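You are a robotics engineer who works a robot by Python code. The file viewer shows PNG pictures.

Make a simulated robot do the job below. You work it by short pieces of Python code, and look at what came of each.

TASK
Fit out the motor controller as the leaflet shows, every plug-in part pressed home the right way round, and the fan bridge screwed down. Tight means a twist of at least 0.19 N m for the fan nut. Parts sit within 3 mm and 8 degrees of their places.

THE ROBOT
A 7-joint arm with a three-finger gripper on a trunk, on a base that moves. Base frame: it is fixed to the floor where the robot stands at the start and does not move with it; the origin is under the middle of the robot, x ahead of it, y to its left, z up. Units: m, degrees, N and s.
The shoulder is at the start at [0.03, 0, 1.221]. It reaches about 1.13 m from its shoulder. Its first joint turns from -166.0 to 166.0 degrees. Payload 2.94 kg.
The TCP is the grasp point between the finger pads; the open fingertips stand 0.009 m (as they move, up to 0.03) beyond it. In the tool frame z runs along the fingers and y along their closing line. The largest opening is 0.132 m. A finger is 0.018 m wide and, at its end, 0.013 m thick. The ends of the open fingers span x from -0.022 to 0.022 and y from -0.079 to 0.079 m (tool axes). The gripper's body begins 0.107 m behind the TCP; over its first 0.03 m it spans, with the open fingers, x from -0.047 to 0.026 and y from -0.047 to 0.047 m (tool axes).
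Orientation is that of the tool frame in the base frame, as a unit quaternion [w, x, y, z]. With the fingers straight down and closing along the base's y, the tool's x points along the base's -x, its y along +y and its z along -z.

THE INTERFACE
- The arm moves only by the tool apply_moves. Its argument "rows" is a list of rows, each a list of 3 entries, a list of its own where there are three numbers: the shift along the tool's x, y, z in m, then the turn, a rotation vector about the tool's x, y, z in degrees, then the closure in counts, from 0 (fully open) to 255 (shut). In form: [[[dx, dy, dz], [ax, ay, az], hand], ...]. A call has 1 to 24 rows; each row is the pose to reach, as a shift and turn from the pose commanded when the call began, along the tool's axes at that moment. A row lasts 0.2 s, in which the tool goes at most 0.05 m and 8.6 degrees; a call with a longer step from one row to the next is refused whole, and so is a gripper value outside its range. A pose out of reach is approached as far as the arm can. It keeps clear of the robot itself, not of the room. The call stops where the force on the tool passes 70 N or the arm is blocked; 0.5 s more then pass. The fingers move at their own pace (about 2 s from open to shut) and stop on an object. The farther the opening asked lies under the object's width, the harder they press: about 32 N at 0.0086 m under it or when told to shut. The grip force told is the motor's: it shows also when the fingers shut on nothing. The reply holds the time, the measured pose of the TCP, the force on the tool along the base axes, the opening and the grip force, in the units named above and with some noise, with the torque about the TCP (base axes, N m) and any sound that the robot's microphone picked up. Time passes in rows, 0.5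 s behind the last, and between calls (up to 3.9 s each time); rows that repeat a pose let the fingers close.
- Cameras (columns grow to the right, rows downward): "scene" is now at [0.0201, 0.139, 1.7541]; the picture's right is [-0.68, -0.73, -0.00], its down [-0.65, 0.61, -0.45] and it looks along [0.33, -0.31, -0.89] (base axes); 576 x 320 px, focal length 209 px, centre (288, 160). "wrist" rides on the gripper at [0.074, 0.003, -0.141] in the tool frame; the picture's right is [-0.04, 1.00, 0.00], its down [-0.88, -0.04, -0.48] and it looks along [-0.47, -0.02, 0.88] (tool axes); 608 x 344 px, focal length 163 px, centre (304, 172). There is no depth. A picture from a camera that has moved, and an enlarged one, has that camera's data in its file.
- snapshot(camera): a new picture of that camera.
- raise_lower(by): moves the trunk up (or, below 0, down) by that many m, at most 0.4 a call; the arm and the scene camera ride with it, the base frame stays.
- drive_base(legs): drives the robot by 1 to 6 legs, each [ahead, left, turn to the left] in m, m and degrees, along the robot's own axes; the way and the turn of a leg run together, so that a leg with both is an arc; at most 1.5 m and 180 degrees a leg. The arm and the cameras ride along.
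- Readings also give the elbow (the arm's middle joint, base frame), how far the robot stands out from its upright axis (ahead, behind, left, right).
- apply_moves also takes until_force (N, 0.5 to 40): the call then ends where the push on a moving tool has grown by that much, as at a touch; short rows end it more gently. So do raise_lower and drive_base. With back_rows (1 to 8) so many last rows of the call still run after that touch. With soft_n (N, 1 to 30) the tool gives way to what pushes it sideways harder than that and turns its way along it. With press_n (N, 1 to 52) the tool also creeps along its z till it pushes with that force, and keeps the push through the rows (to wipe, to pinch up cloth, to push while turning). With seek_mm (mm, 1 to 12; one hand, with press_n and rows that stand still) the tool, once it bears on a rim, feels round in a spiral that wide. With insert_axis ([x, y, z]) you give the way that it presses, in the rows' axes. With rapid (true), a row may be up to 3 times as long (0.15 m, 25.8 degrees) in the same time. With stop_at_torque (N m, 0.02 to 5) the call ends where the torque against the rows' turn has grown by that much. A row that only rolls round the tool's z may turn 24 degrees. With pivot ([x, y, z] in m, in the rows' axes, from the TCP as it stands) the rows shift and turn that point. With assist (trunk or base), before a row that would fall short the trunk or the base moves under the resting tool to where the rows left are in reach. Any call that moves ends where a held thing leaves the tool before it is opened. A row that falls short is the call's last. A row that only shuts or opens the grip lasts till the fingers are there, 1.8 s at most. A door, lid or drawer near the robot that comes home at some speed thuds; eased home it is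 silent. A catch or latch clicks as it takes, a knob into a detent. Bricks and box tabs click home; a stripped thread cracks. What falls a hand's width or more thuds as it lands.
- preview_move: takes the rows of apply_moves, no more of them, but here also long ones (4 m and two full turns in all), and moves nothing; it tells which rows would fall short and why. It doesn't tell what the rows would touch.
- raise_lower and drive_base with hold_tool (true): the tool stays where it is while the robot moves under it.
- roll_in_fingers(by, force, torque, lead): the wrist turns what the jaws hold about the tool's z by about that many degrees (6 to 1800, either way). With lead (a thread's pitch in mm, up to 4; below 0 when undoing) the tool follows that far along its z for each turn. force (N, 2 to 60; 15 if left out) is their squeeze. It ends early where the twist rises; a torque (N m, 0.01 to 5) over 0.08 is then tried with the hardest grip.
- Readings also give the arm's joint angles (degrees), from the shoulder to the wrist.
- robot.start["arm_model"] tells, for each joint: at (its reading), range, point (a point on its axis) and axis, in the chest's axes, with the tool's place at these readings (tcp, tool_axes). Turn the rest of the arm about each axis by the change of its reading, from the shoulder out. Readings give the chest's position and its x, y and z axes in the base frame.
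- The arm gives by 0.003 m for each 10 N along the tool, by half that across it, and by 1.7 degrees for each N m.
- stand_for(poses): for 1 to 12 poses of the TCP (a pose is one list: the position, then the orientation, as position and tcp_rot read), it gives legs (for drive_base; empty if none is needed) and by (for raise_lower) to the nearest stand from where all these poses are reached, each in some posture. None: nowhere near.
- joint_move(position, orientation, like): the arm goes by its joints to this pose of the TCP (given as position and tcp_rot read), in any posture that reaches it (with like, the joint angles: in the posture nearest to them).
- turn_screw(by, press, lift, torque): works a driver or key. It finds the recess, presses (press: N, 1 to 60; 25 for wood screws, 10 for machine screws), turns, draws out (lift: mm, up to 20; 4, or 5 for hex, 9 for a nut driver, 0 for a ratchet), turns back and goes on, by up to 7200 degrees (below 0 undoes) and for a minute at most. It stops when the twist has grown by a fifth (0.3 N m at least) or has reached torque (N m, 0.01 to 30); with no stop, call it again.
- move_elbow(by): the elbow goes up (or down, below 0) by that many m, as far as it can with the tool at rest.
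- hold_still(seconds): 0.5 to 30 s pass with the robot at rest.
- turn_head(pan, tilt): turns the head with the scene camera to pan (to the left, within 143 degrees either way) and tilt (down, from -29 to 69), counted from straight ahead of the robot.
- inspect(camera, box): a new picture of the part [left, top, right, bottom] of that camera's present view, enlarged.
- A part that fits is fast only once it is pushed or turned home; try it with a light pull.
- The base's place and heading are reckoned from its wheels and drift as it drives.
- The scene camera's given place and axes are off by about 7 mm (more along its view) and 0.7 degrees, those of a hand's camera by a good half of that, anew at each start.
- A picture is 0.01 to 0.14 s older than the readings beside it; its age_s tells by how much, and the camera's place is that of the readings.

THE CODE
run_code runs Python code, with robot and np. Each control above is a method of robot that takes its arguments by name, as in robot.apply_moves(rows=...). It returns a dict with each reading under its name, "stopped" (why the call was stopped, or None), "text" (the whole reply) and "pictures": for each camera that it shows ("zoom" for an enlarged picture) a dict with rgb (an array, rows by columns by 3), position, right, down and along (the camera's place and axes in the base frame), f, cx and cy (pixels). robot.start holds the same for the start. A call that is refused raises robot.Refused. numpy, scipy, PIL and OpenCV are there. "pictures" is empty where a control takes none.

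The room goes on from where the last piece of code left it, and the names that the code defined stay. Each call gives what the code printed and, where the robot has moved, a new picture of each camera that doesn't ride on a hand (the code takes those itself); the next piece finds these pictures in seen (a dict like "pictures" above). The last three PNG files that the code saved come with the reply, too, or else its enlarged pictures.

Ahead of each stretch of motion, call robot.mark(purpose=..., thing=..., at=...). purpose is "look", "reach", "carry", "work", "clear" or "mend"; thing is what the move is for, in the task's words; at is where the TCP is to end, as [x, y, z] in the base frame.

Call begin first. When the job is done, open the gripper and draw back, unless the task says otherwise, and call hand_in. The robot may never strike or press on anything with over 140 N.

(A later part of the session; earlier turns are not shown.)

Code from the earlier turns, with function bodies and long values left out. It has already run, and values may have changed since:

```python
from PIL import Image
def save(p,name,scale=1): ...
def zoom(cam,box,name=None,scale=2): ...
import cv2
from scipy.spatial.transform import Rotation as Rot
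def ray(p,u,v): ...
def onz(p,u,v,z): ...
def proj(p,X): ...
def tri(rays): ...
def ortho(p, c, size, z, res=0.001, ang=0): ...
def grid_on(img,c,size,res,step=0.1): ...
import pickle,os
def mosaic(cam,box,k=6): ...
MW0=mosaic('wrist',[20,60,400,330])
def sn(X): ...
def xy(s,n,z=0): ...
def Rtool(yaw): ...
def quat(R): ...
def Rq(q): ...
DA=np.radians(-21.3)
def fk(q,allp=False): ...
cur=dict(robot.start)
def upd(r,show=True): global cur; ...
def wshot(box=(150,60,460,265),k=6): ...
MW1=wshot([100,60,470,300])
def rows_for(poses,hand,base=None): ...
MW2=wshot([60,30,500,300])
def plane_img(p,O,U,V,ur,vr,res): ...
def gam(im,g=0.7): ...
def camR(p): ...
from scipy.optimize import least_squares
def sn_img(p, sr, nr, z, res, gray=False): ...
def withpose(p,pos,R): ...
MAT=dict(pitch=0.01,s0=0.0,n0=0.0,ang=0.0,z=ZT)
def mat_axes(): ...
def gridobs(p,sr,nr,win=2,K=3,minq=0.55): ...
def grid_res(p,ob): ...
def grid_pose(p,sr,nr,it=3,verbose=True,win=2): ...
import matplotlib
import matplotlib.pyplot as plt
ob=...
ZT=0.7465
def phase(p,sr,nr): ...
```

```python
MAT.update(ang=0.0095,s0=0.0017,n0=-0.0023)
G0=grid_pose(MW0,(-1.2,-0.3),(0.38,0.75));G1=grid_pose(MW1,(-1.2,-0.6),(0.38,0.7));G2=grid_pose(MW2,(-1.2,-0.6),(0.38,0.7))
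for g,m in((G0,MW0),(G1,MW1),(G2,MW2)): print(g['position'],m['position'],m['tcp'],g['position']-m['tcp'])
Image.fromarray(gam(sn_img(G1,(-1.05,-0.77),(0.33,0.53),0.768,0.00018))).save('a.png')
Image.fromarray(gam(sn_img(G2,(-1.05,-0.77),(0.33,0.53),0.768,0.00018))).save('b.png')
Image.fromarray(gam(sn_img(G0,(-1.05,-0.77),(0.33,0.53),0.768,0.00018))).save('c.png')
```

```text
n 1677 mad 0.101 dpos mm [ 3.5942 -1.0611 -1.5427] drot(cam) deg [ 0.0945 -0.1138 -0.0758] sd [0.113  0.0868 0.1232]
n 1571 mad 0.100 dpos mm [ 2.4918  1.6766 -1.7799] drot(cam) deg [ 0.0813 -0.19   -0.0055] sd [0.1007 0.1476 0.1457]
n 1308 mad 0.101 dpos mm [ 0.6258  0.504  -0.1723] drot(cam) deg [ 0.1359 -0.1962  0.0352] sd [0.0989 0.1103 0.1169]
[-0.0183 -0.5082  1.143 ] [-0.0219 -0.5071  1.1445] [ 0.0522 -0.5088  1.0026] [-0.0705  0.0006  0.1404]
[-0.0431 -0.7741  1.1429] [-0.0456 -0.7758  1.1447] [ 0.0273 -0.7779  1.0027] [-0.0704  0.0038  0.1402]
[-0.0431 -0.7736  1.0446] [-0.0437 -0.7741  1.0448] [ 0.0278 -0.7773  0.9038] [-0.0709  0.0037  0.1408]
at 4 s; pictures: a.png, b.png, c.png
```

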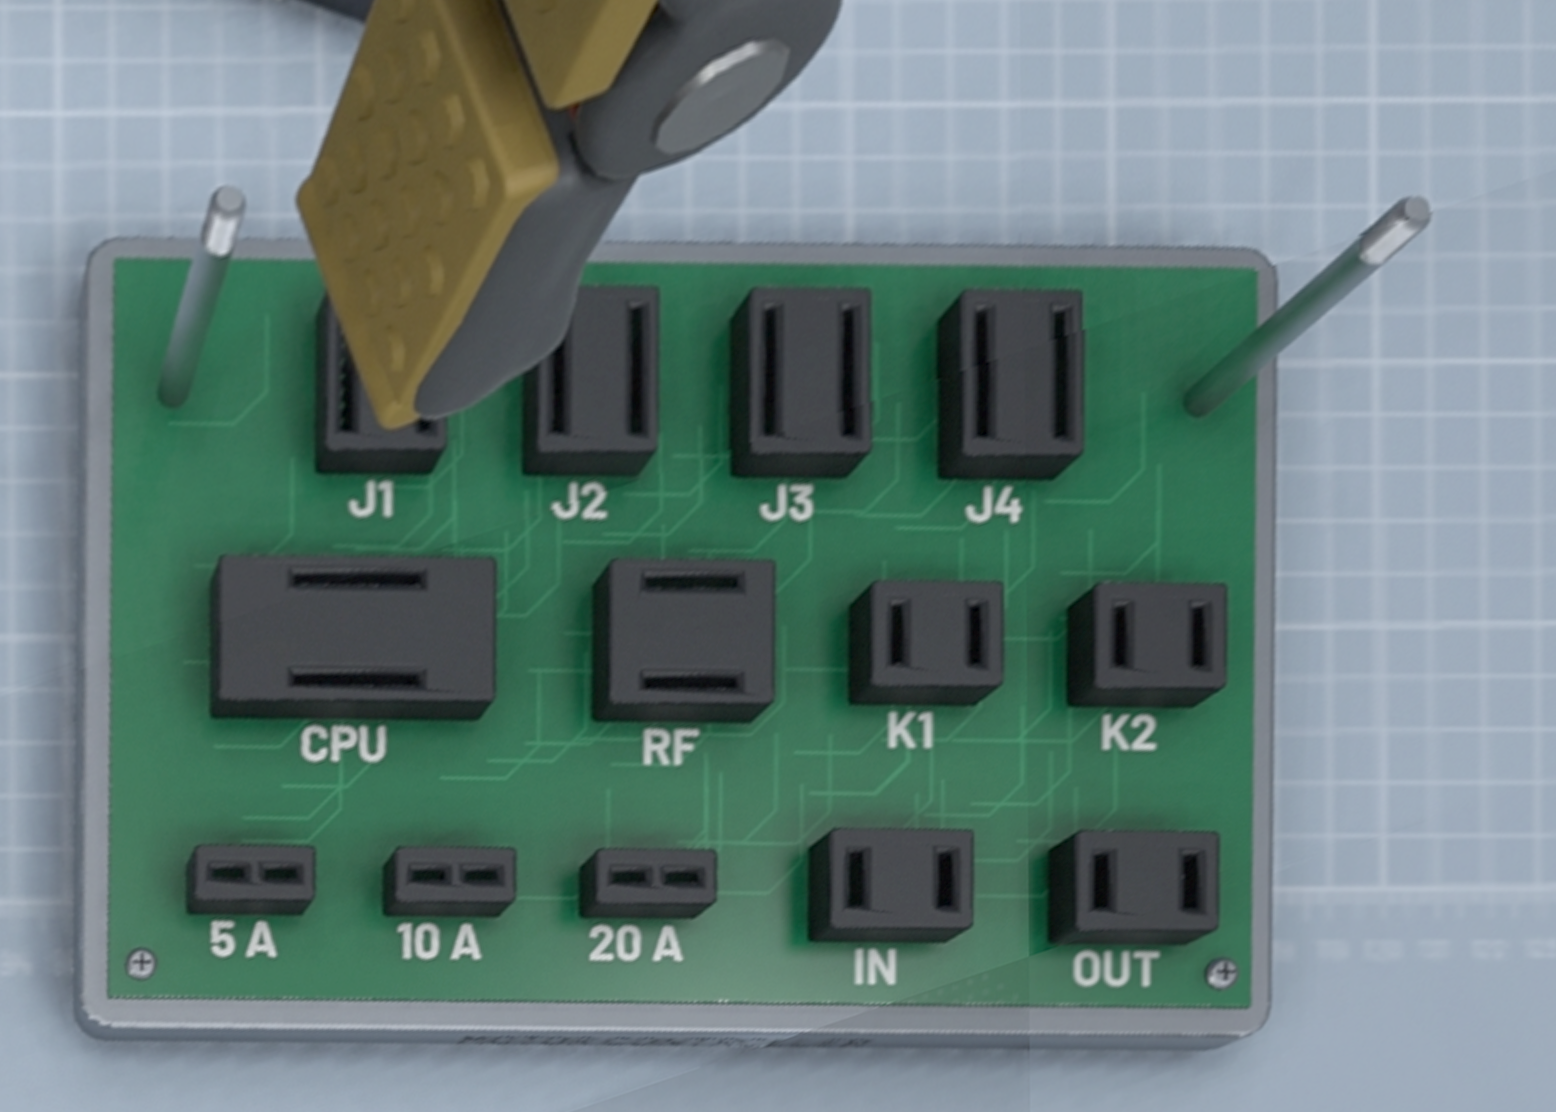

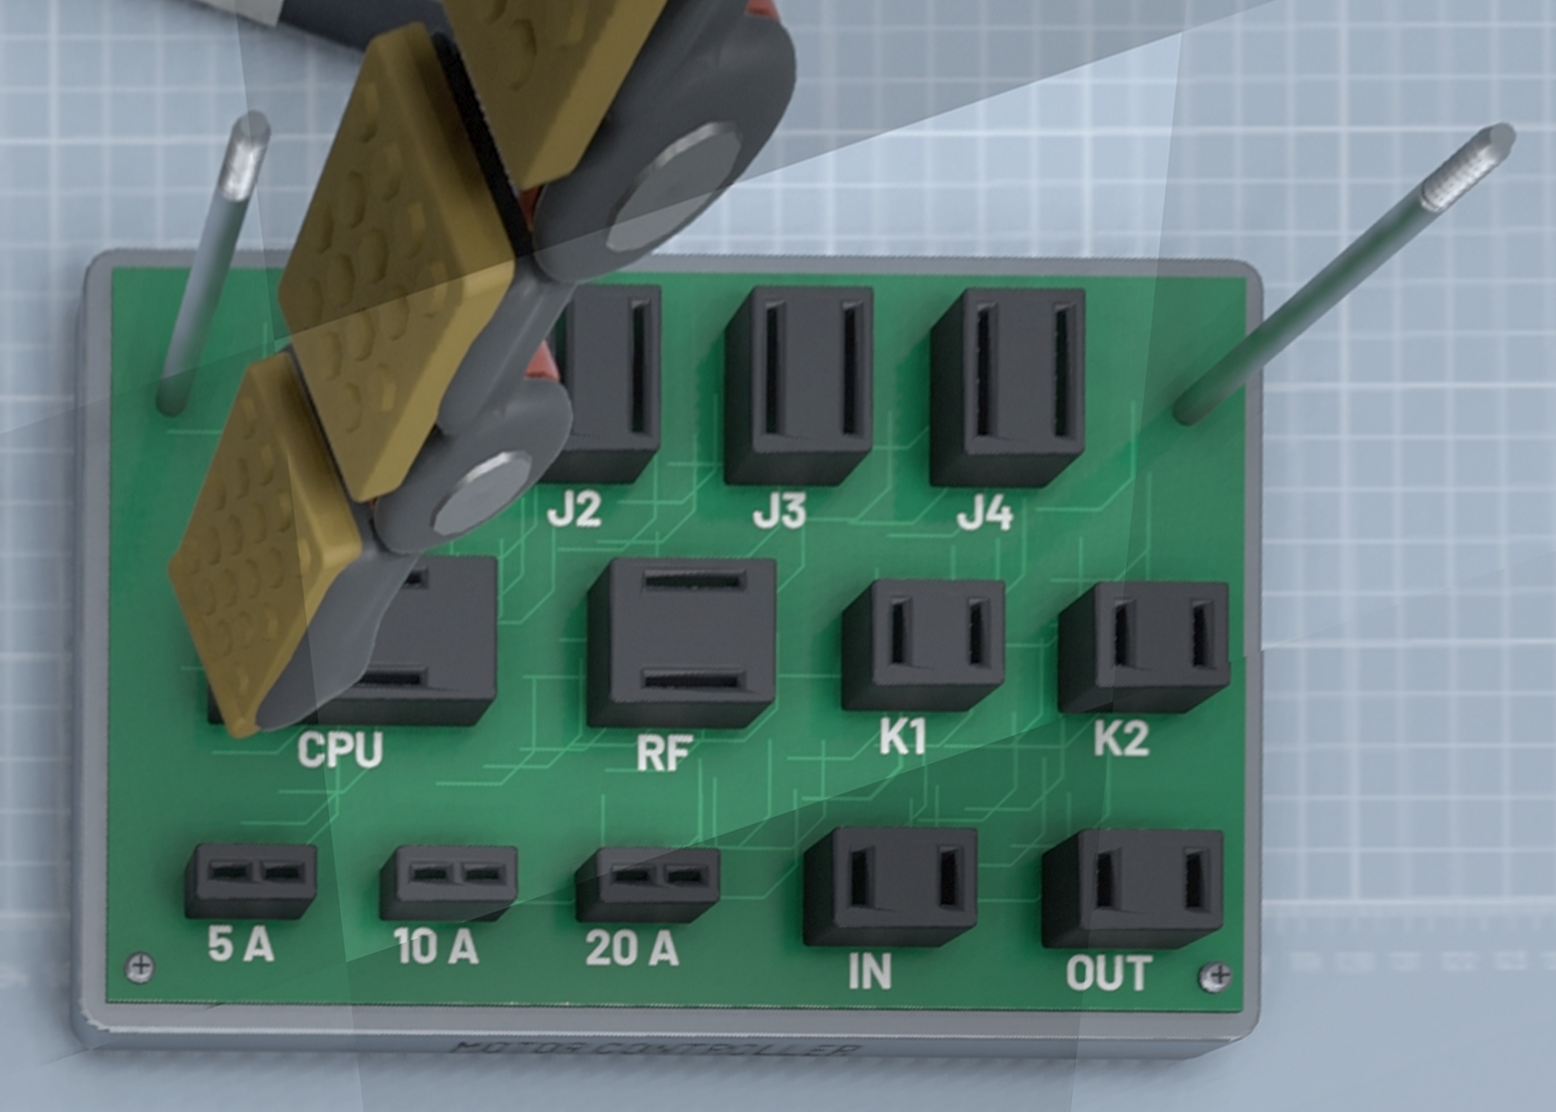

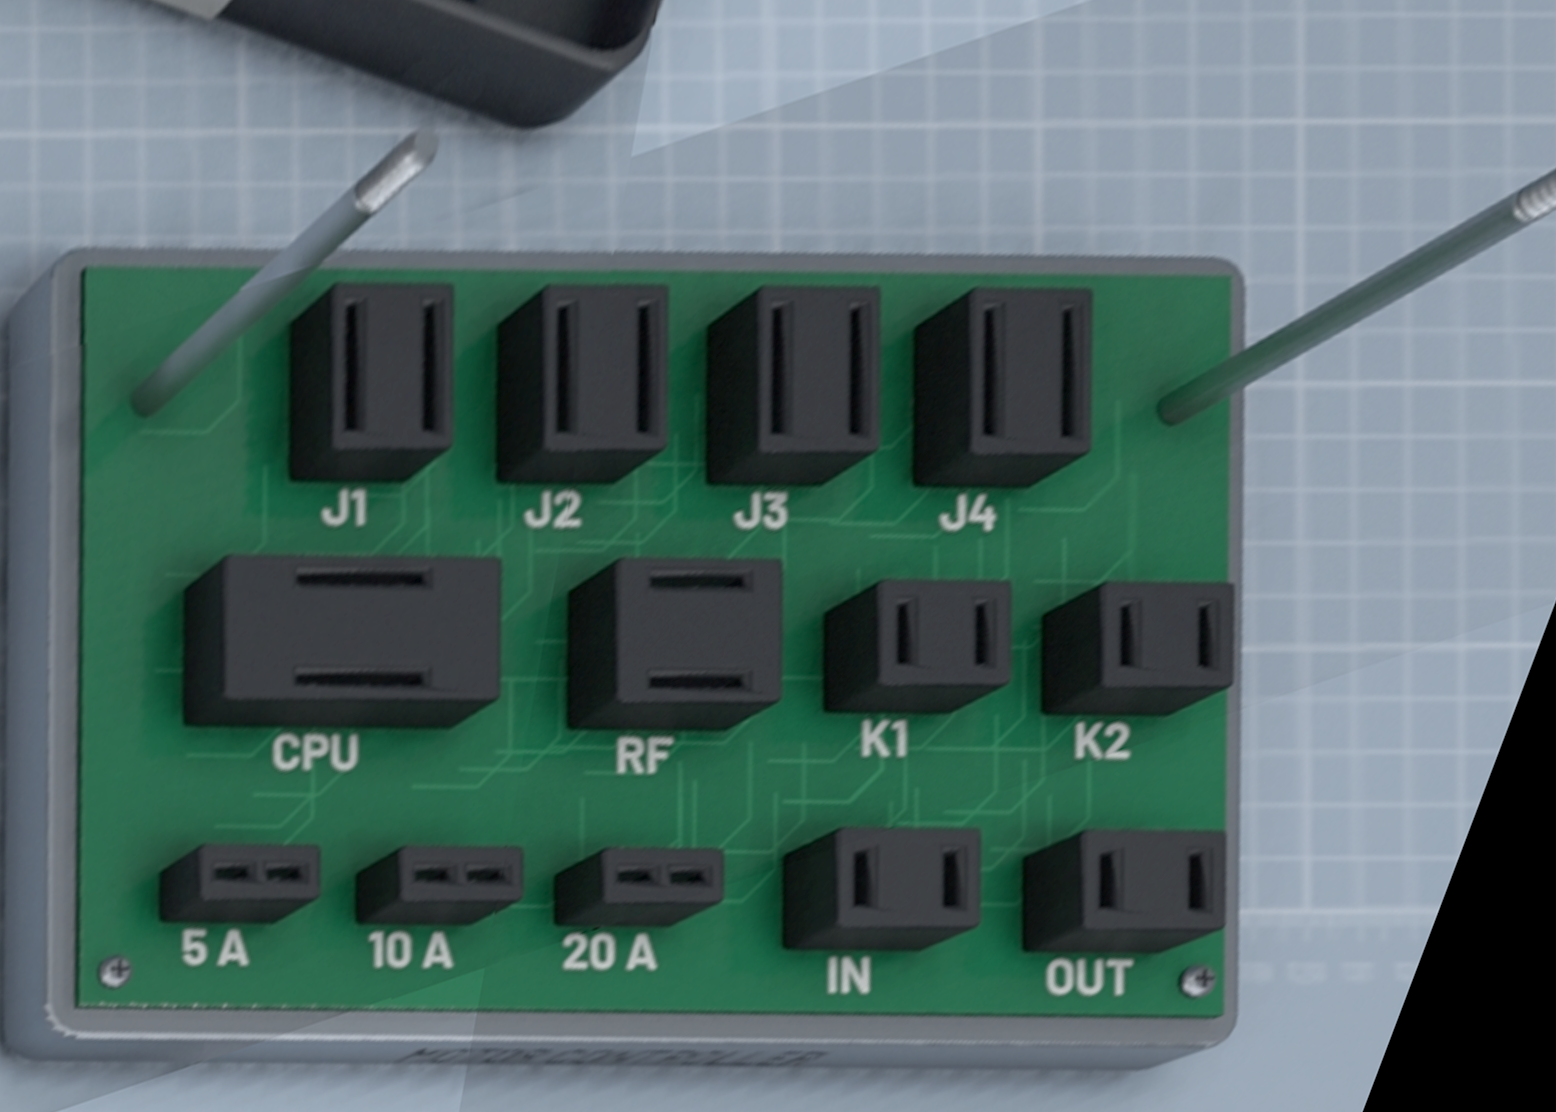

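```python
def insp(box):
    return robot.inspect(camera='wrist',box=[float(b) for b in box])['pictures']['zoom']
def to_common(z,l,t,k,size):
    s=k*163.47/z['f']
    s=980.8/z['f']*k/6
    CX=(304-l)*k;CY=(172-t)*k
    M=np.float32([[s,0,CX-.5-s*(z['cx']-.5)],[0,s,CY-.5-s*(z['cy']-.5)]])
    return cv2.warpAffine(cv2.cvtColor(np.asarray(z['rgb']).astype(np.uint8),cv2.COLOR_RGB2GRAY).astype(np.float32),M,size,flags=cv2.INTER_CUBIC)
ref=None
for box in ([140,120,292,206],[150,130,226,173],[141,121,141+608/6,121+344/6],[141.5,121.5,141.5+608/6,121.5+344/6],[143.17,122.33,143.17+608/6,122.33+344/6],[144,123,245,180],[130,118,232,175],[131,119,232,176]):
    z=insp(box);im=to_common(z,160,135,6,(300,200))
    im=im-cv2.GaussianBlur(im,(0,0),8)
    if ref is None: ref=im
    print(np.round(box,2),z['f'],z['cx'],z['cy'],np.round(cv2.phaseCorrelate(ref,im,cv2.createHanningWindow((300,200),cv2.CV_32F))[0],2),z['position'])
Image.fromarray(np.zeros((8,8,3),np.uint8)).save('a.png')
```

```text
[140 120 292 206] 653.7 656.0 208.0 [ 0. -0.] [-0.0437 -0.7741  1.0448]
[150 130 226 173] 1307.3 1232.0 336.0 [-0.05 -0.08] [-0.0437 -0.7741  1.0448]
[141.   121.   242.33 178.33] 980.8 978.3 306.1 [-0.02 -0.06] [-0.0437 -0.7741  1.0448]
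[141.5  121.5  242.83 178.83] 980.8 975.3 303.1 [-0.07 -0.06] [-0.0437 -0.7741  1.0448]
[143.17 122.33 244.5  179.66] 979.4 964.1 297.9 [ 0.04 -0.21] [-0.0437 -0.7741  1.0448]
[144 123 245 180] 983.7 963.2 295.4 [-0.02 -0.21] [-0.0437 -0.7741  1.0448]
[130 118 232 175] 974.1 1037.2 324.0 [-0.14 -0.27] [-0.0437 -0.7741  1.0448]
[131 119 232 176] 983.7 1041.4 319.5 [-0.11 -0.38] [-0.0437 -0.7741  1.0448]
at 4 s; pictures: a.png
```

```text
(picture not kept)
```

```python
F0={'wrist':653.7/4,'scene':1251.5/6}
def mosaic(cam,box,k=6,norm=True):
    W,H=(608,344) if cam=='wrist' else (576,320)
    w,h=W/k,H/k
    l,t,r_,b=box; l=np.floor(max(0,l));t=np.floor(max(0,t));r_=min(W,r_);b=min(H,b)
    OW,OH=int((r_-l)*k),int((b-t)*k)
    acc=np.zeros((OH,OW,3),np.float32);have=np.zeros((OH,OW),bool);zs_=[]
    nx=1 if r_-l<=w else int(np.ceil((r_-l-w)/(w-5)))+1; ny=1 if b-t<=h else int(np.ceil((b-t-h)/(h-5)))+1
    F=F0[cam]*k;CX=(W/2-l)*k;CY=(H/2-t)*k
    for j in range(ny):
        for i in range(nx):
            x0=l+(i*(r_-l-w)/(nx-1) if nx>1 else 0); y0=t+(j*(b-t-h)/(ny-1) if ny>1 else 0)
            x0=min(np.ceil(x0),np.floor(W-w));y0=min(np.ceil(y0),np.floor(H-h))
            z=robot.inspect(camera=cam,box=[float(x0),float(y0),float(x0+w),float(y0+h)])['pictures']['zoom']; zs_.append(z)
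            s=F/z['f']
            M=np.float32([[s,0,CX-.5-s*(z['cx']-.5)],[0,s,CY-.5-s*(z['cy']-.5)]])
            im=cv2.warpAffine(np.asarray(z['rgb']).astype(np.float32),M,(OW,OH),flags=cv2.INTER_LINEAR,borderMode=cv2.BORDER_REPLICATE)
            m=cv2.warpAffine(np.ones((H,W),np.float32),M,(OW,OH),flags=cv2.INTER_LINEAR)>0.5
            ov=m&have&(im.max(2)<245)&(acc.max(2)<245)
            if norm and ov.sum()>200: im=im*np.clip((acc[ov].mean(0)+1)/(im[ov].mean(0)+1),0.5,2)
            nw=m&~have; acc[nw]=im[nw];have|=m
    g=np.percentile(acc[have],99.5)
    if g>255: acc*=255/g
    p=dict(rgb=np.clip(acc,0,255).astype(np.uint8),f=F,cx=CX,cy=CY,cam=cam)
    for key in('position','right','down','along'): p[key]=np.array(zs_[0][key])
    for fn in os.listdir('.'):
        if fn.endswith('_zoom.png'):
            try: os.remove(fn)
            except Exception: pass
    return p
MW2=wshot([60,30,500,300]); MS2=mosaic('scene',[120,80,400,245])
G2=grid_pose(MW2,(-1.2,-0.6),(0.38,0.7));print(G2['position'],G2['position']-MW2['tcp'])
try:
    GS2=grid_pose(MS2,(-0.2,0.15),(0.38,0.85));print(GS2['position'])
except Exception as e: print(e)
print(phase(MS2,(-0.2,0.15),(0.38,0.85)))
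Image.fromarray(gam(sn_img(G2,(-1.05,-0.77),(0.33,0.53),0.7696,0.00018))).save('a.png')
Image.fromarray(gam(sn_img(MS2,(-0.25,0.42),(0.3,0.8),0.757,0.0004))).save('b.png')
```

```text
n 1335 mad 0.075 dpos mm [ 0.7159  0.8093 -0.8637] drot(cam) deg [ 0.0942 -0.2499  0.0324] sd [0.0643 0.0767 0.0811]
[-0.043  -0.7733  1.0439] [-0.0708  0.004   0.1401]
n 1336 mad 0.075 dpos mm [11.6923 12.3437 -9.3788] drot(cam) deg [ 0.3372  0.6642 -0.24  ] sd [0.1943 0.2616 0.3498]
[ 0.0081 -0.116   1.6453]
[(np.float64(-2.199490923374496), np.float64(0.7219762233037289)), (np.float64(-0.9892970118082539), np.float64(0.43627835203944915))]
at 4 s; pictures: a.png, b.png
```

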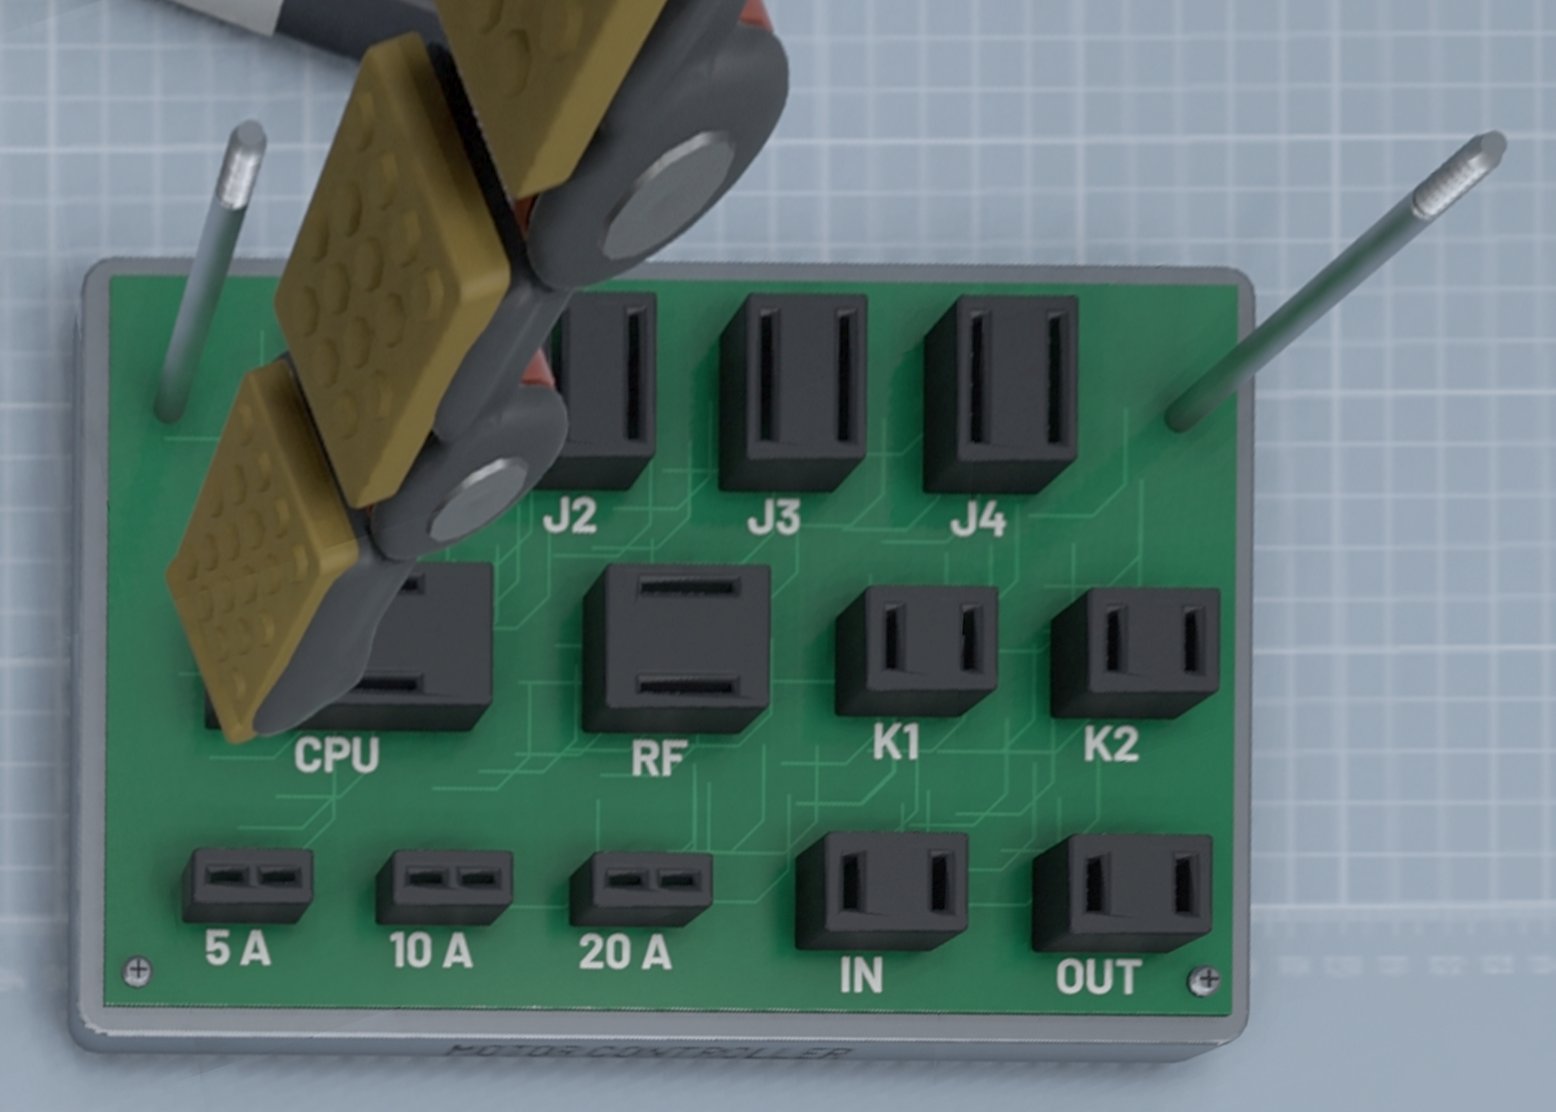

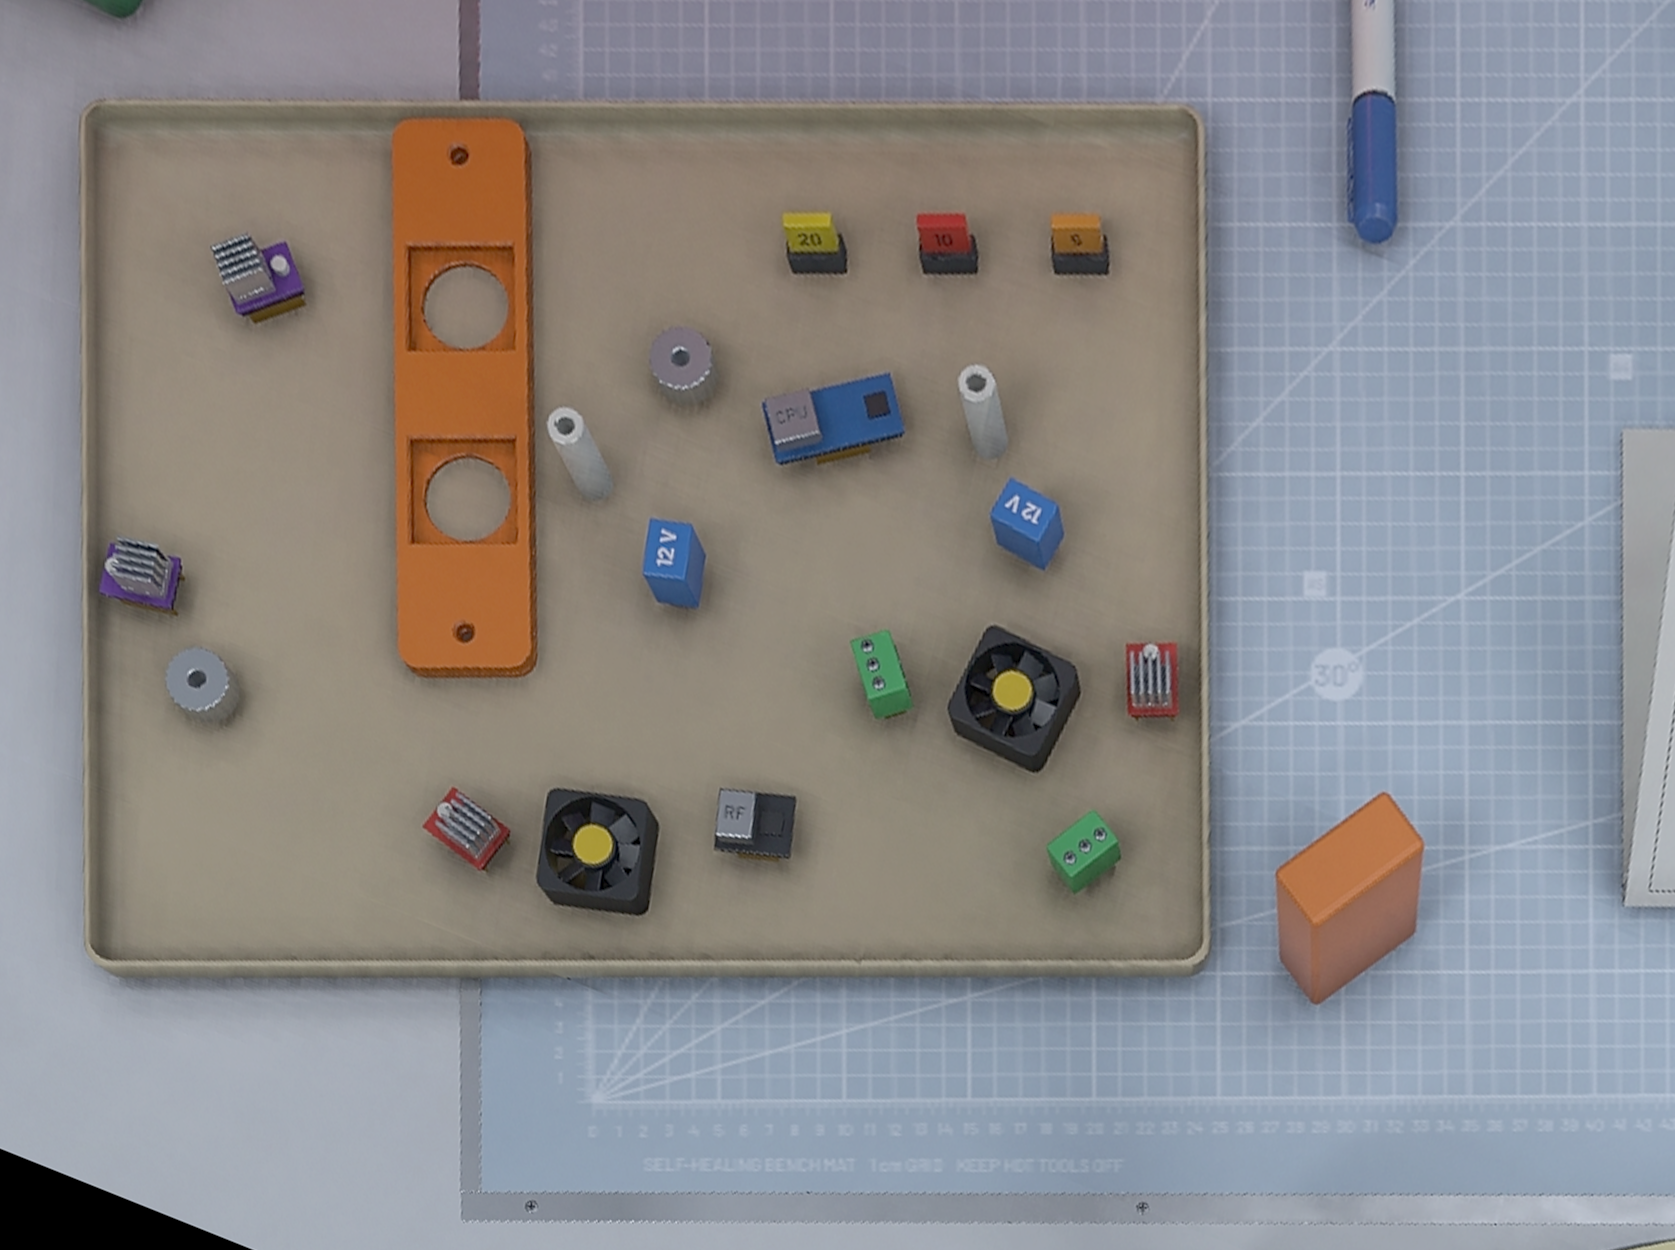

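```python
print('LO wrist',sn(onz(G0,1372/.7,620/.7,ZT)),'scene',sn(onz(GS2,953,536,ZT)),sn(onz(MS2,953,536,ZT)))
print('screw wrist',sn(onz(G0,1381/.7,462/.7,ZT)),'scene',sn(onz(GS2,1071,650,ZT)),sn(onz(MS2,1071,650,ZT)))
def crop(p,l,t,r,b,name,sc=3,g=0.7,step=20):
    im=np.asarray(p['rgb'])[int(t):int(b),int(l):int(r)].astype(np.uint8)
    im=cv2.resize(gam(im,g),None,fx=sc,fy=sc,interpolation=cv2.INTER_CUBIC)
    if name: Image.fromarray(im).save(name)
    return im
a=crop(MW2,900,740,1150,1100,None,3);b=crop(MW2,1810,650,2110,1010,None,3)
Image.fromarray(np.hstack([a,b])).save('a.png')
```

```text
LO wrist [-0.2447  0.4466  0.7465] scene [-0.228   0.4461  0.7465] [-0.2319  0.4423  0.7465]
screw wrist [-0.2974  0.3246  0.7465] scene [-0.2773  0.3247  0.7465] [-0.2817  0.3198  0.7465]
at 4 s; pictures: a.png
```

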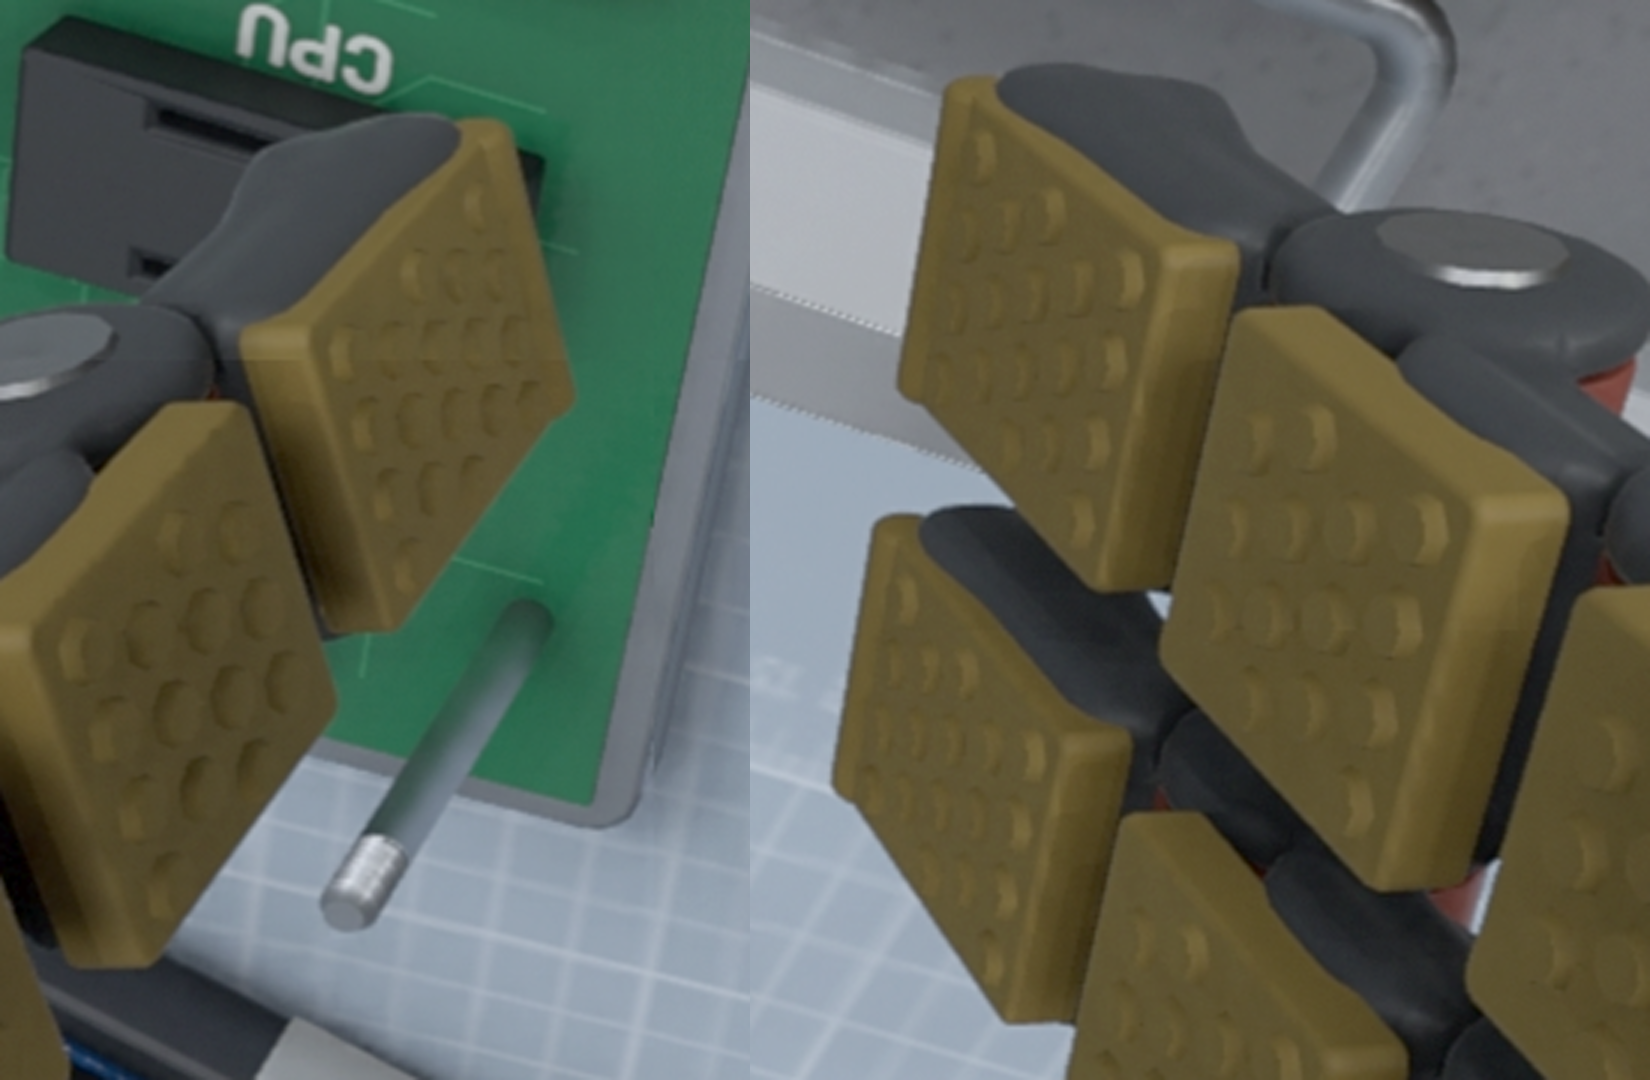

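```python
mS,mN=mat_axes()
GS2=withpose(GS2,GS2['position']-0.02*mS,camR(GS2))
Rs=[Rot.from_matrix(m['R'].T@camR(g)) for g,m in((G0,MW0),(G1,MW1),(G2,MW2))]
print([np.degrees(r.as_rotvec()) for r in Rs])
RTC=Rot.concatenate(Rs).mean().as_matrix();PTC=np.array([0.0735,0.003,-0.1415])
def intool(p): return withpose(p,PTC,RTC)
def L(u,v): return (900+u/3,740+v/3)
def Rr(u,v): return (1810+(u-750)/3,650+v/3)
pts=[(L(503,122),0.009,-1,0),(L(575,405),-0.009,-1,0),(L(312,328),0.009,-1,1),(L(390,632),-0.009,-1,1),
     (Rr(945,84),0.022,1,0),(Rr(899,394),0.004,1,0),(Rr(1163,248),0.022,1,1),(Rr(1100,590),0.004,1,1),
     (Rr(876,520),-0.004,1,0),(Rr(834,792),-0.022,1,0),(Rr(1061,736),-0.004,1,1),(Rr(1010,1022),-0.022,1,1)]
T=intool(MW2)
for uv,x,sg,b in pts:
    o,d=ray(T,*uv);print(x,sg,b,(o+d*(sg*0.0661-o[1])/d[1])*1e3)
def f(x):
    T=withpose(MW2,x[:3],RTC)
    return np.concatenate([proj(T,[xx,sg*(0.0661+x[4]*b),0.009-b*x[3]])-np.array(uv) for uv,xx,sg,b in pts])
s=least_squares(f,[*PTC,0.025,0.0]);print(s.x*1e3,np.round(s.fun,1))
```

```text
[array([-21.709 , -22.9913,  90.4627]), array([-21.6295, -22.9425,  90.5687]), array([-21.6349, -22.9378,  90.5498])]
0.009 -1 0 [ 10.037  -66.1      6.9157]
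-0.009 -1 0 [ -7.8475 -66.1      6.7309]
0.009 -1 1 [ 10.5232 -66.1    -18.1123]
-0.009 -1 1 [ -6.009  -66.1    -19.4065]
0.022 1 0 [20.5605 66.1    10.4497]
0.004 1 0 [ 2.6018 66.1    10.0425]
0.022 1 1 [ 21.6046  66.1    -16.1282]
0.004 1 1 [  4.2968  66.1    -16.6412]
-0.004 1 0 [-5.5383 66.1    10.4586]
-0.022 1 0 [-23.9099  66.1     10.3127]
-0.004 1 1 [ -4.4266  66.1    -15.6944]
-0.022 1 1 [-21.4499  66.1    -16.3134]
[  73.9017    3.833  -140.9969   23.5832    1.3329] [ 0.5  4.2  0.7  2.9 -2.5  2.4  2.7  3.   0.2 -2.2 -0.9 -1.5  0.4 -2.9 -1.8 -0.9 -0.  -0.6 -0.2 -1.6  1.8 -2.4 -0.8  0.1]
at 4 s; pictures: none, as the robot has not moved
```

```python
PTC=np.array([0.0739,0.0038,-0.1410])
dW=(MW2['tcp']+MW2['R']@PTC)-G2['position'];dW1=(MW1['tcp']+MW1['R']@PTC)-G1['position'];print(dW,dW1)
dW=(dW+dW1)/2
MAT['s0']+=dW@mS;MAT['n0']+=dW@mN;MAT['z']+=dW[2];ZT=MAT['z'];print(MAT)
G0,G1,G2,GS2=[withpose(g,g['position']+dW,camR(g)) for g in (G0,G1,G2,GS2)]
X,e=tri([ray(G0,420/.7,1062/.7),ray(GS2,1419,8)]);print('leaf top',sn(X),e)
from scipy.interpolate import CubicSpline,PchipInterpolator
def pose(): return np.array(cur['position'],float),Rq(cur['tcp_rot'])
def yaw_of(R): return float(np.degrees(np.arctan2(-R[1,0],-R[0,0])))
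SH=np.array([0.005,-0.268])
def azim(p): return float(np.degrees(np.arctan2(p[1]-SH[1],p[0]-SH[0])))
def unwrap_yaw(y,p): a=azim(p); return a+(y-a+180)%360-180
def spline_path(wps,step=0.048,ease=True):
    P=np.array(wps,float);t=np.r_[0,np.cumsum(np.linalg.norm(np.diff(P,axis=0),axis=1))]
    f=PchipInterpolator(t,P) if len(P)>2 else (lambda x:P[0]+np.outer(x,P[1]-P[0])/t[1])
    D=f(np.linspace(0,t[-1],600));L=np.r_[0,np.cumsum(np.linalg.norm(np.diff(D,axis=0),axis=1))]
    return D,L
def plan(wps,yaw1,step=0.048,rot=(0.0,1.0),R1=None,nmin=1,ease=(0.6,0.5)):
    p0,R0=pose();D,L=spline_path([p0]+list(wps));T=L[-1]
    y0=unwrap_yaw(yaw_of(R0),p0);y1=unwrap_yaw(yaw1,D[-1])
    E0=Rot.from_matrix(Rtool(y0).T@R0).as_rotvec();E1=np.zeros(3) if R1 is None else Rot.from_matrix(Rtool(y1).T@R1).as_rotvec()
    n=max(nmin,1)
    while True:
        w=np.ones(n)
        if n>=4: w[0]=ease[0];w[-1]=ease[1]
        fr=np.cumsum(w)/w.sum();g=np.clip((fr-rot[0])/(rot[1]-rot[0]),0,1)
        if T*w.max()/w.sum()<=step and abs(y1-y0)*np.diff(np.r_[0,g]).max()<=8.3: break
        n+=1
    return [(np.array([np.interp(f_*T,L,D[:,k]) for k in range(3)]),Rtool(y0+(y1-y0)*g_)@Rot.from_rotvec(E0+(E1-E0)*f_).as_matrix()) for f_,g_ in zip(fr,g)]
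def run(poses,hand,show=True,**kw):
    hs=list(hand) if hasattr(hand,'__len__') else [hand]*len(poses)
    base=pose();i=0;n=len(poses);nc=int(np.ceil(n/24));per=int(np.ceil(n/nc))
    while i<n:
        r=upd(robot.apply_moves(rows=rows_for(poses[i:i+per],hs[i:i+per],base),**kw),show)
        extra={k:v for k,v in r.items() if k not in STD}
        if extra: print(extra)
        if r['stopped']: return r
        i+=per;base=poses[min(i,n)-1]
    return r
STD=set(robot.start.keys())
def via(p_from,p_to,z=0.97,n=0.46):
    a,b=xy(-0.20,n+0.015,z-0.01),xy(-0.66,n-0.01,z-0.01)
    return [a,b] if sn(p_from)[0]>sn(p_to)[0] else [b,a]
Image.fromarray(gam(sn_img(GS2,(-0.10,0.40),(0.40,0.80),0.762,0.00032))).save('a.png')
tgt=xy(0.071,0.636,0.85)
ps=plan([xy(-0.55,0.41,0.955),xy(-0.2,0.475,0.96),tgt],-97)
print(len(ps),robot.preview_move(rows=rows_for(ps,190,pose()))['text'])
```

```text
[-0.0031 -0.0006  0.0009] [-0.0035 -0.0007  0.0008]
{'pitch': 0.01, 's0': np.float64(-9.403586947252622e-05), 'n0': np.float64(-0.005160807142936535), 'ang': 0.0095, 'z': np.float64(0.7473322663626446)}
leaf top [-0.6673  0.5901  1.0131] [0.00019177689920768035, 0.00019177689920764536]
20 every row is in reach
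at 4 s; pictures: scene, a.png
```

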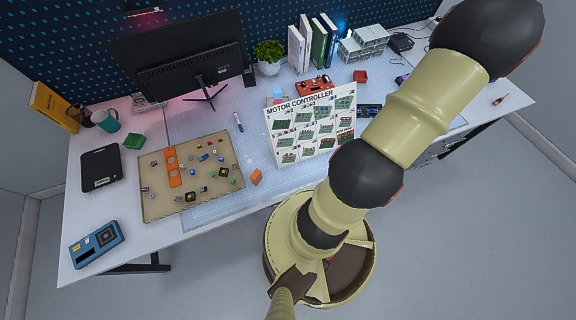

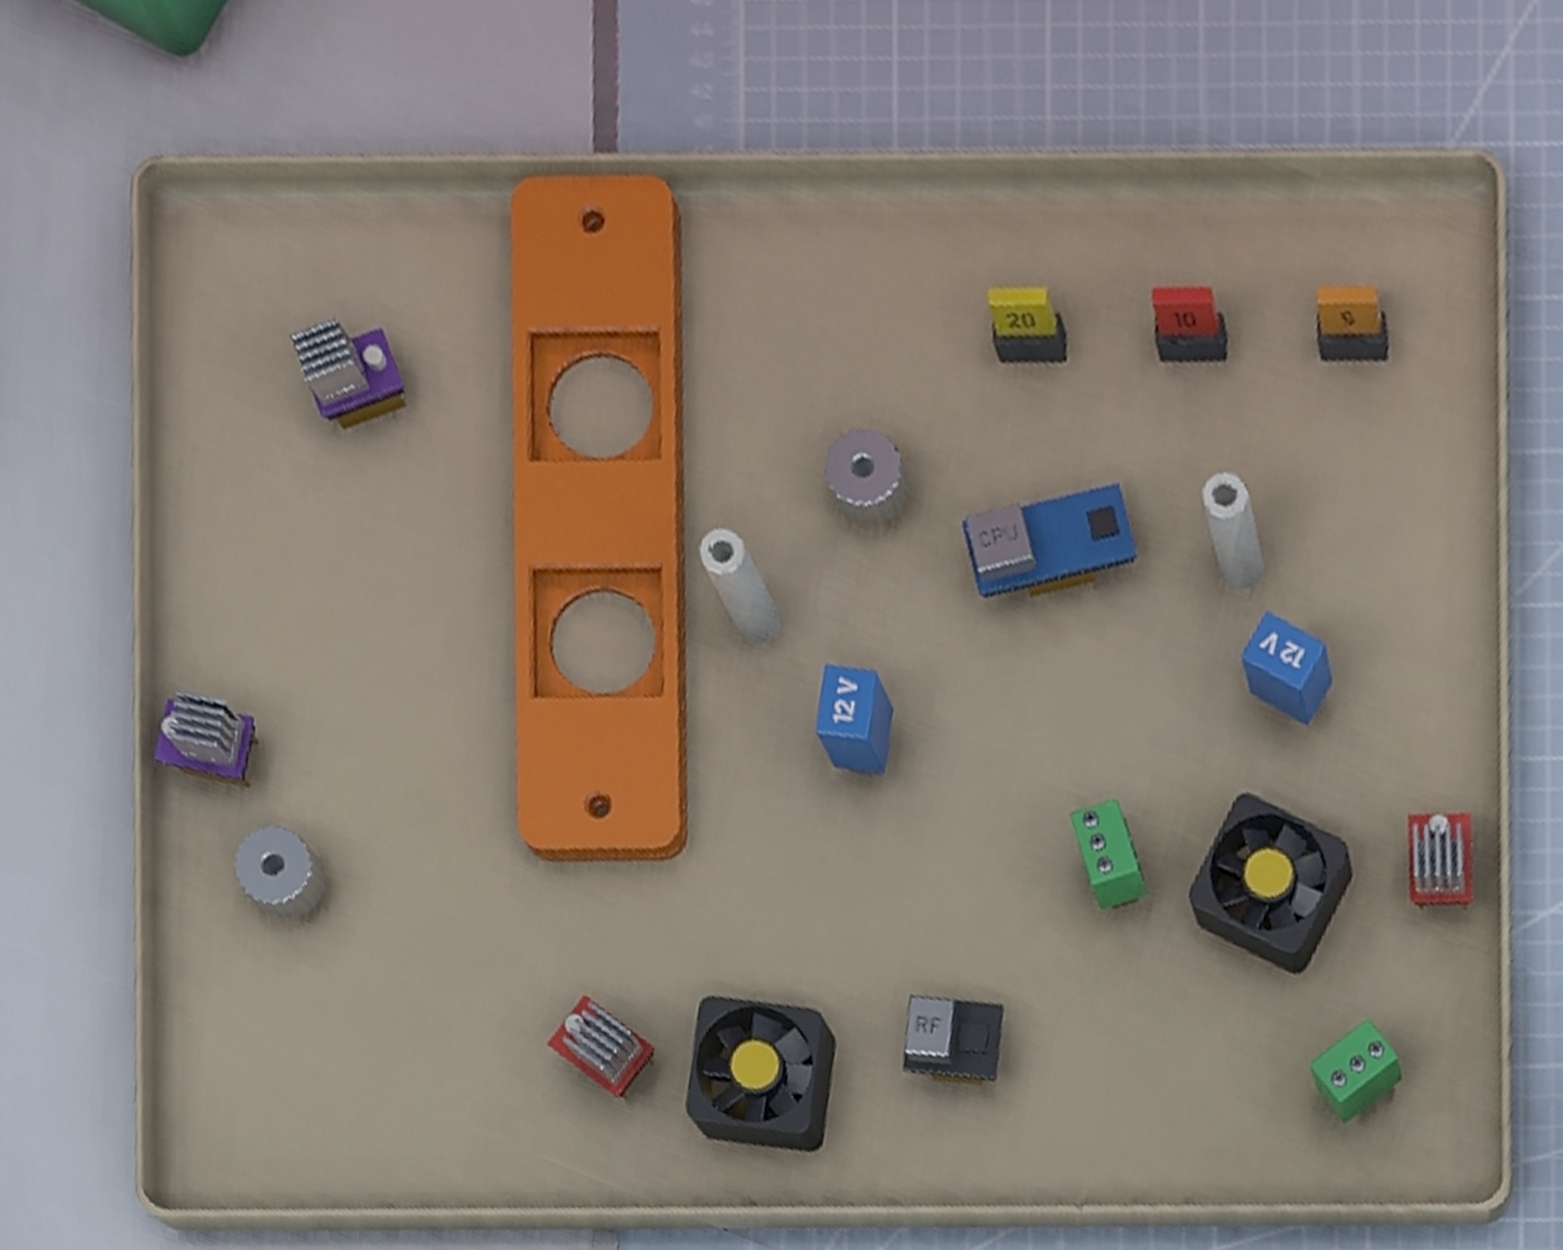

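```python
def wshot(box=(150,60,460,265),k=6):
    p=mosaic('wrist',box,k); p['tcp'],p['R']=pose();p['w']=cur['gripper_width'];p['nom']=(p['position'].copy(),camR(p))
    return withpose(p,p['tcp']+p['R']@PTC,p['R']@RTC)
tgt=xy(0.064,0.627,0.85)
robot.mark(purpose='reach',thing='CPU module',at=list(map(float,tgt)))
ps=plan([xy(-0.55,0.41,0.955),xy(-0.2,0.475,0.96),tgt],-98)
r=run(ps,185);print(r['text'],tgt)
H1=wshot([60,20,550,265]);save(H1,'a.png',0.55)
```

```text
t 8.5 pos [ 0.6082 -0.1648  0.8508] sn [0.0674 0.6265] F [0.5, -0.2, 0.4] M [0.02, 0.01, -0.03] w 0.0364 gf 0.1 stop None
{"joints allow a turn about the tool's z of": [60.0, -280.0]}
time_s: 8.5
position: [0.6082, -0.1648, 0.8508]
tcp_rot: [0.001, 0.754, 0.657, -0.002]
contact_force: [0.5, -0.2, 0.4]
moment: [0.02, 0.01, -0.03]
gripper_width: 0.0364
finger_force: 0.1
joint angles: [-9.6, 27.9, 26.6, 86.2, -0.1, 39.2, 107.7]
elbow: [0.3156, -0.2187, 1.4175]
joints allow a turn about the tool's z of: [60.0, -280.0]
trunk travel left (down, up): [-0.185, 0.355]
robot x, y, heading: [-0.0252, -0.2668, 0.1]
stands out: [0.691, 0.271, 0.27, 0.27]
chest position: [-0.0184, -0.2656, 1.1193]
chest axes: [[1.0, -0.0002, -0.0055], [0.0002, 1.0, -0.0019], [0.0055, 0.0019, 1.0]]
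head pan, tilt: [-43.1, 62.9] [ 0.6074 -0.1681  0.85  ]
at 8 s; pictures: scene, a.png
```

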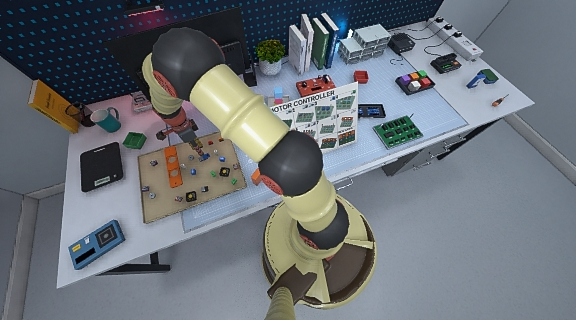

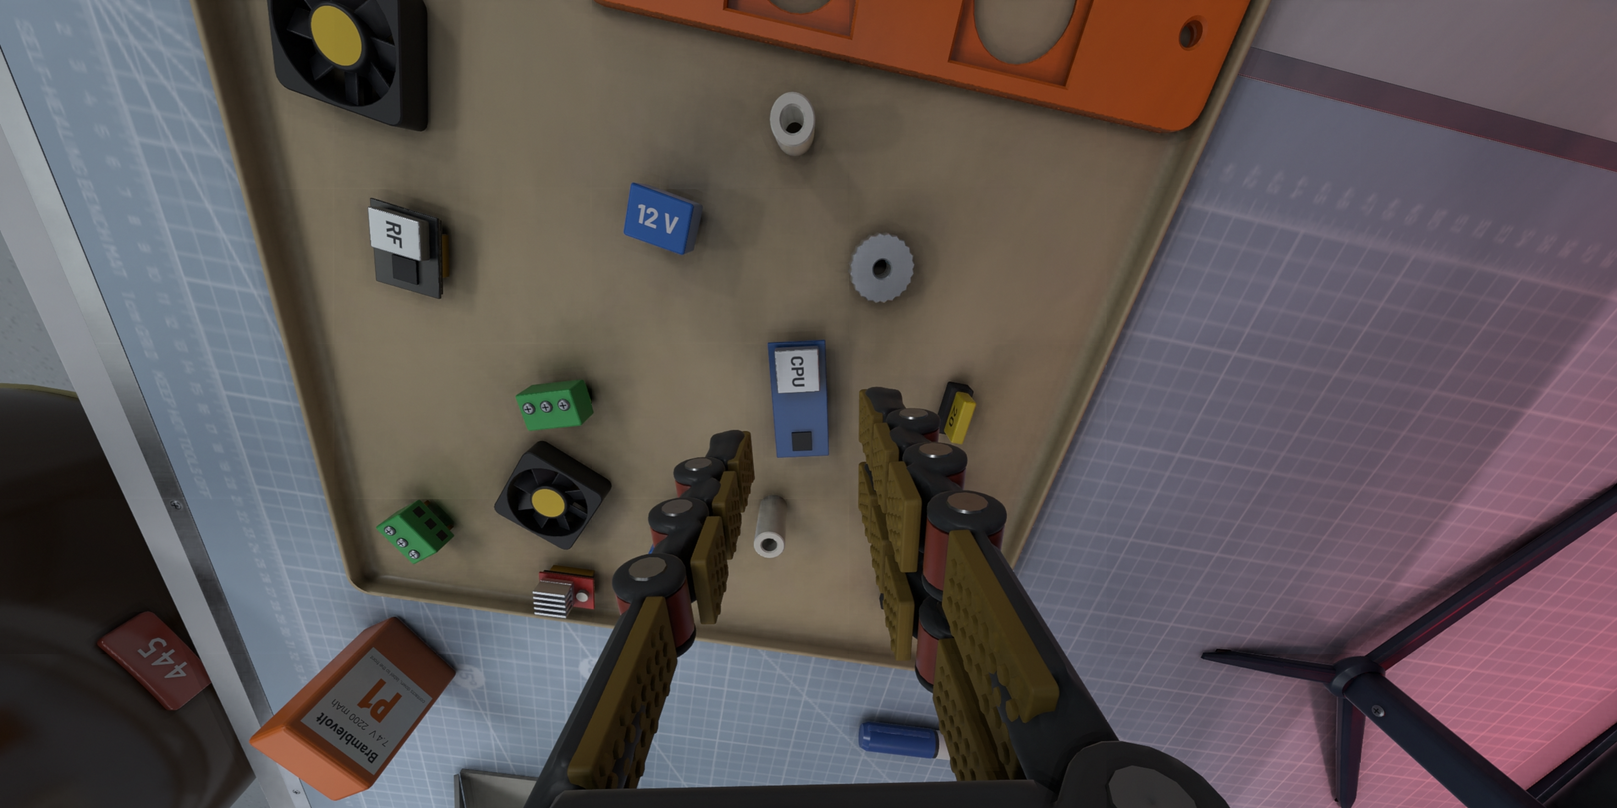

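```python
GH1=grid_pose(H1,(-0.25,0.18),(0.38,0.95))
print('cam in tool if mat exact',H1['R'].T@(GH1['position']-H1['tcp']))
def two(p,q,s,n,z,w=0.08,res=0.0001,name='a.png',g=0.7):
    ims=[gam(sn_img(x,(s-w/2,s+w/2),(n-w/2,n+w/2),z,res),g) for x in (p,q)]
    Image.fromarray(np.hstack(ims)).save(name)
two(GH1,GS2,0.064,0.627,0.76)
Image.fromarray(gam(sn_img(GH1,(-0.10,0.22),(0.41,0.76),0.762,0.00025))).save('b.png')
crop(H1,1230,560,1760,1200,'c.png',2.2);
```

```text
n 775 mad 0.077 dpos mm [ 2.1975 -3.9443 -1.4344] drot(cam) deg [-0.0137  0.017   0.0102] sd [0.1206 0.0851 0.0948]
cam in tool if mat exact [ 0.0703  0.0065 -0.1396]
at 8 s; pictures: a.png, b.png, c.png
```

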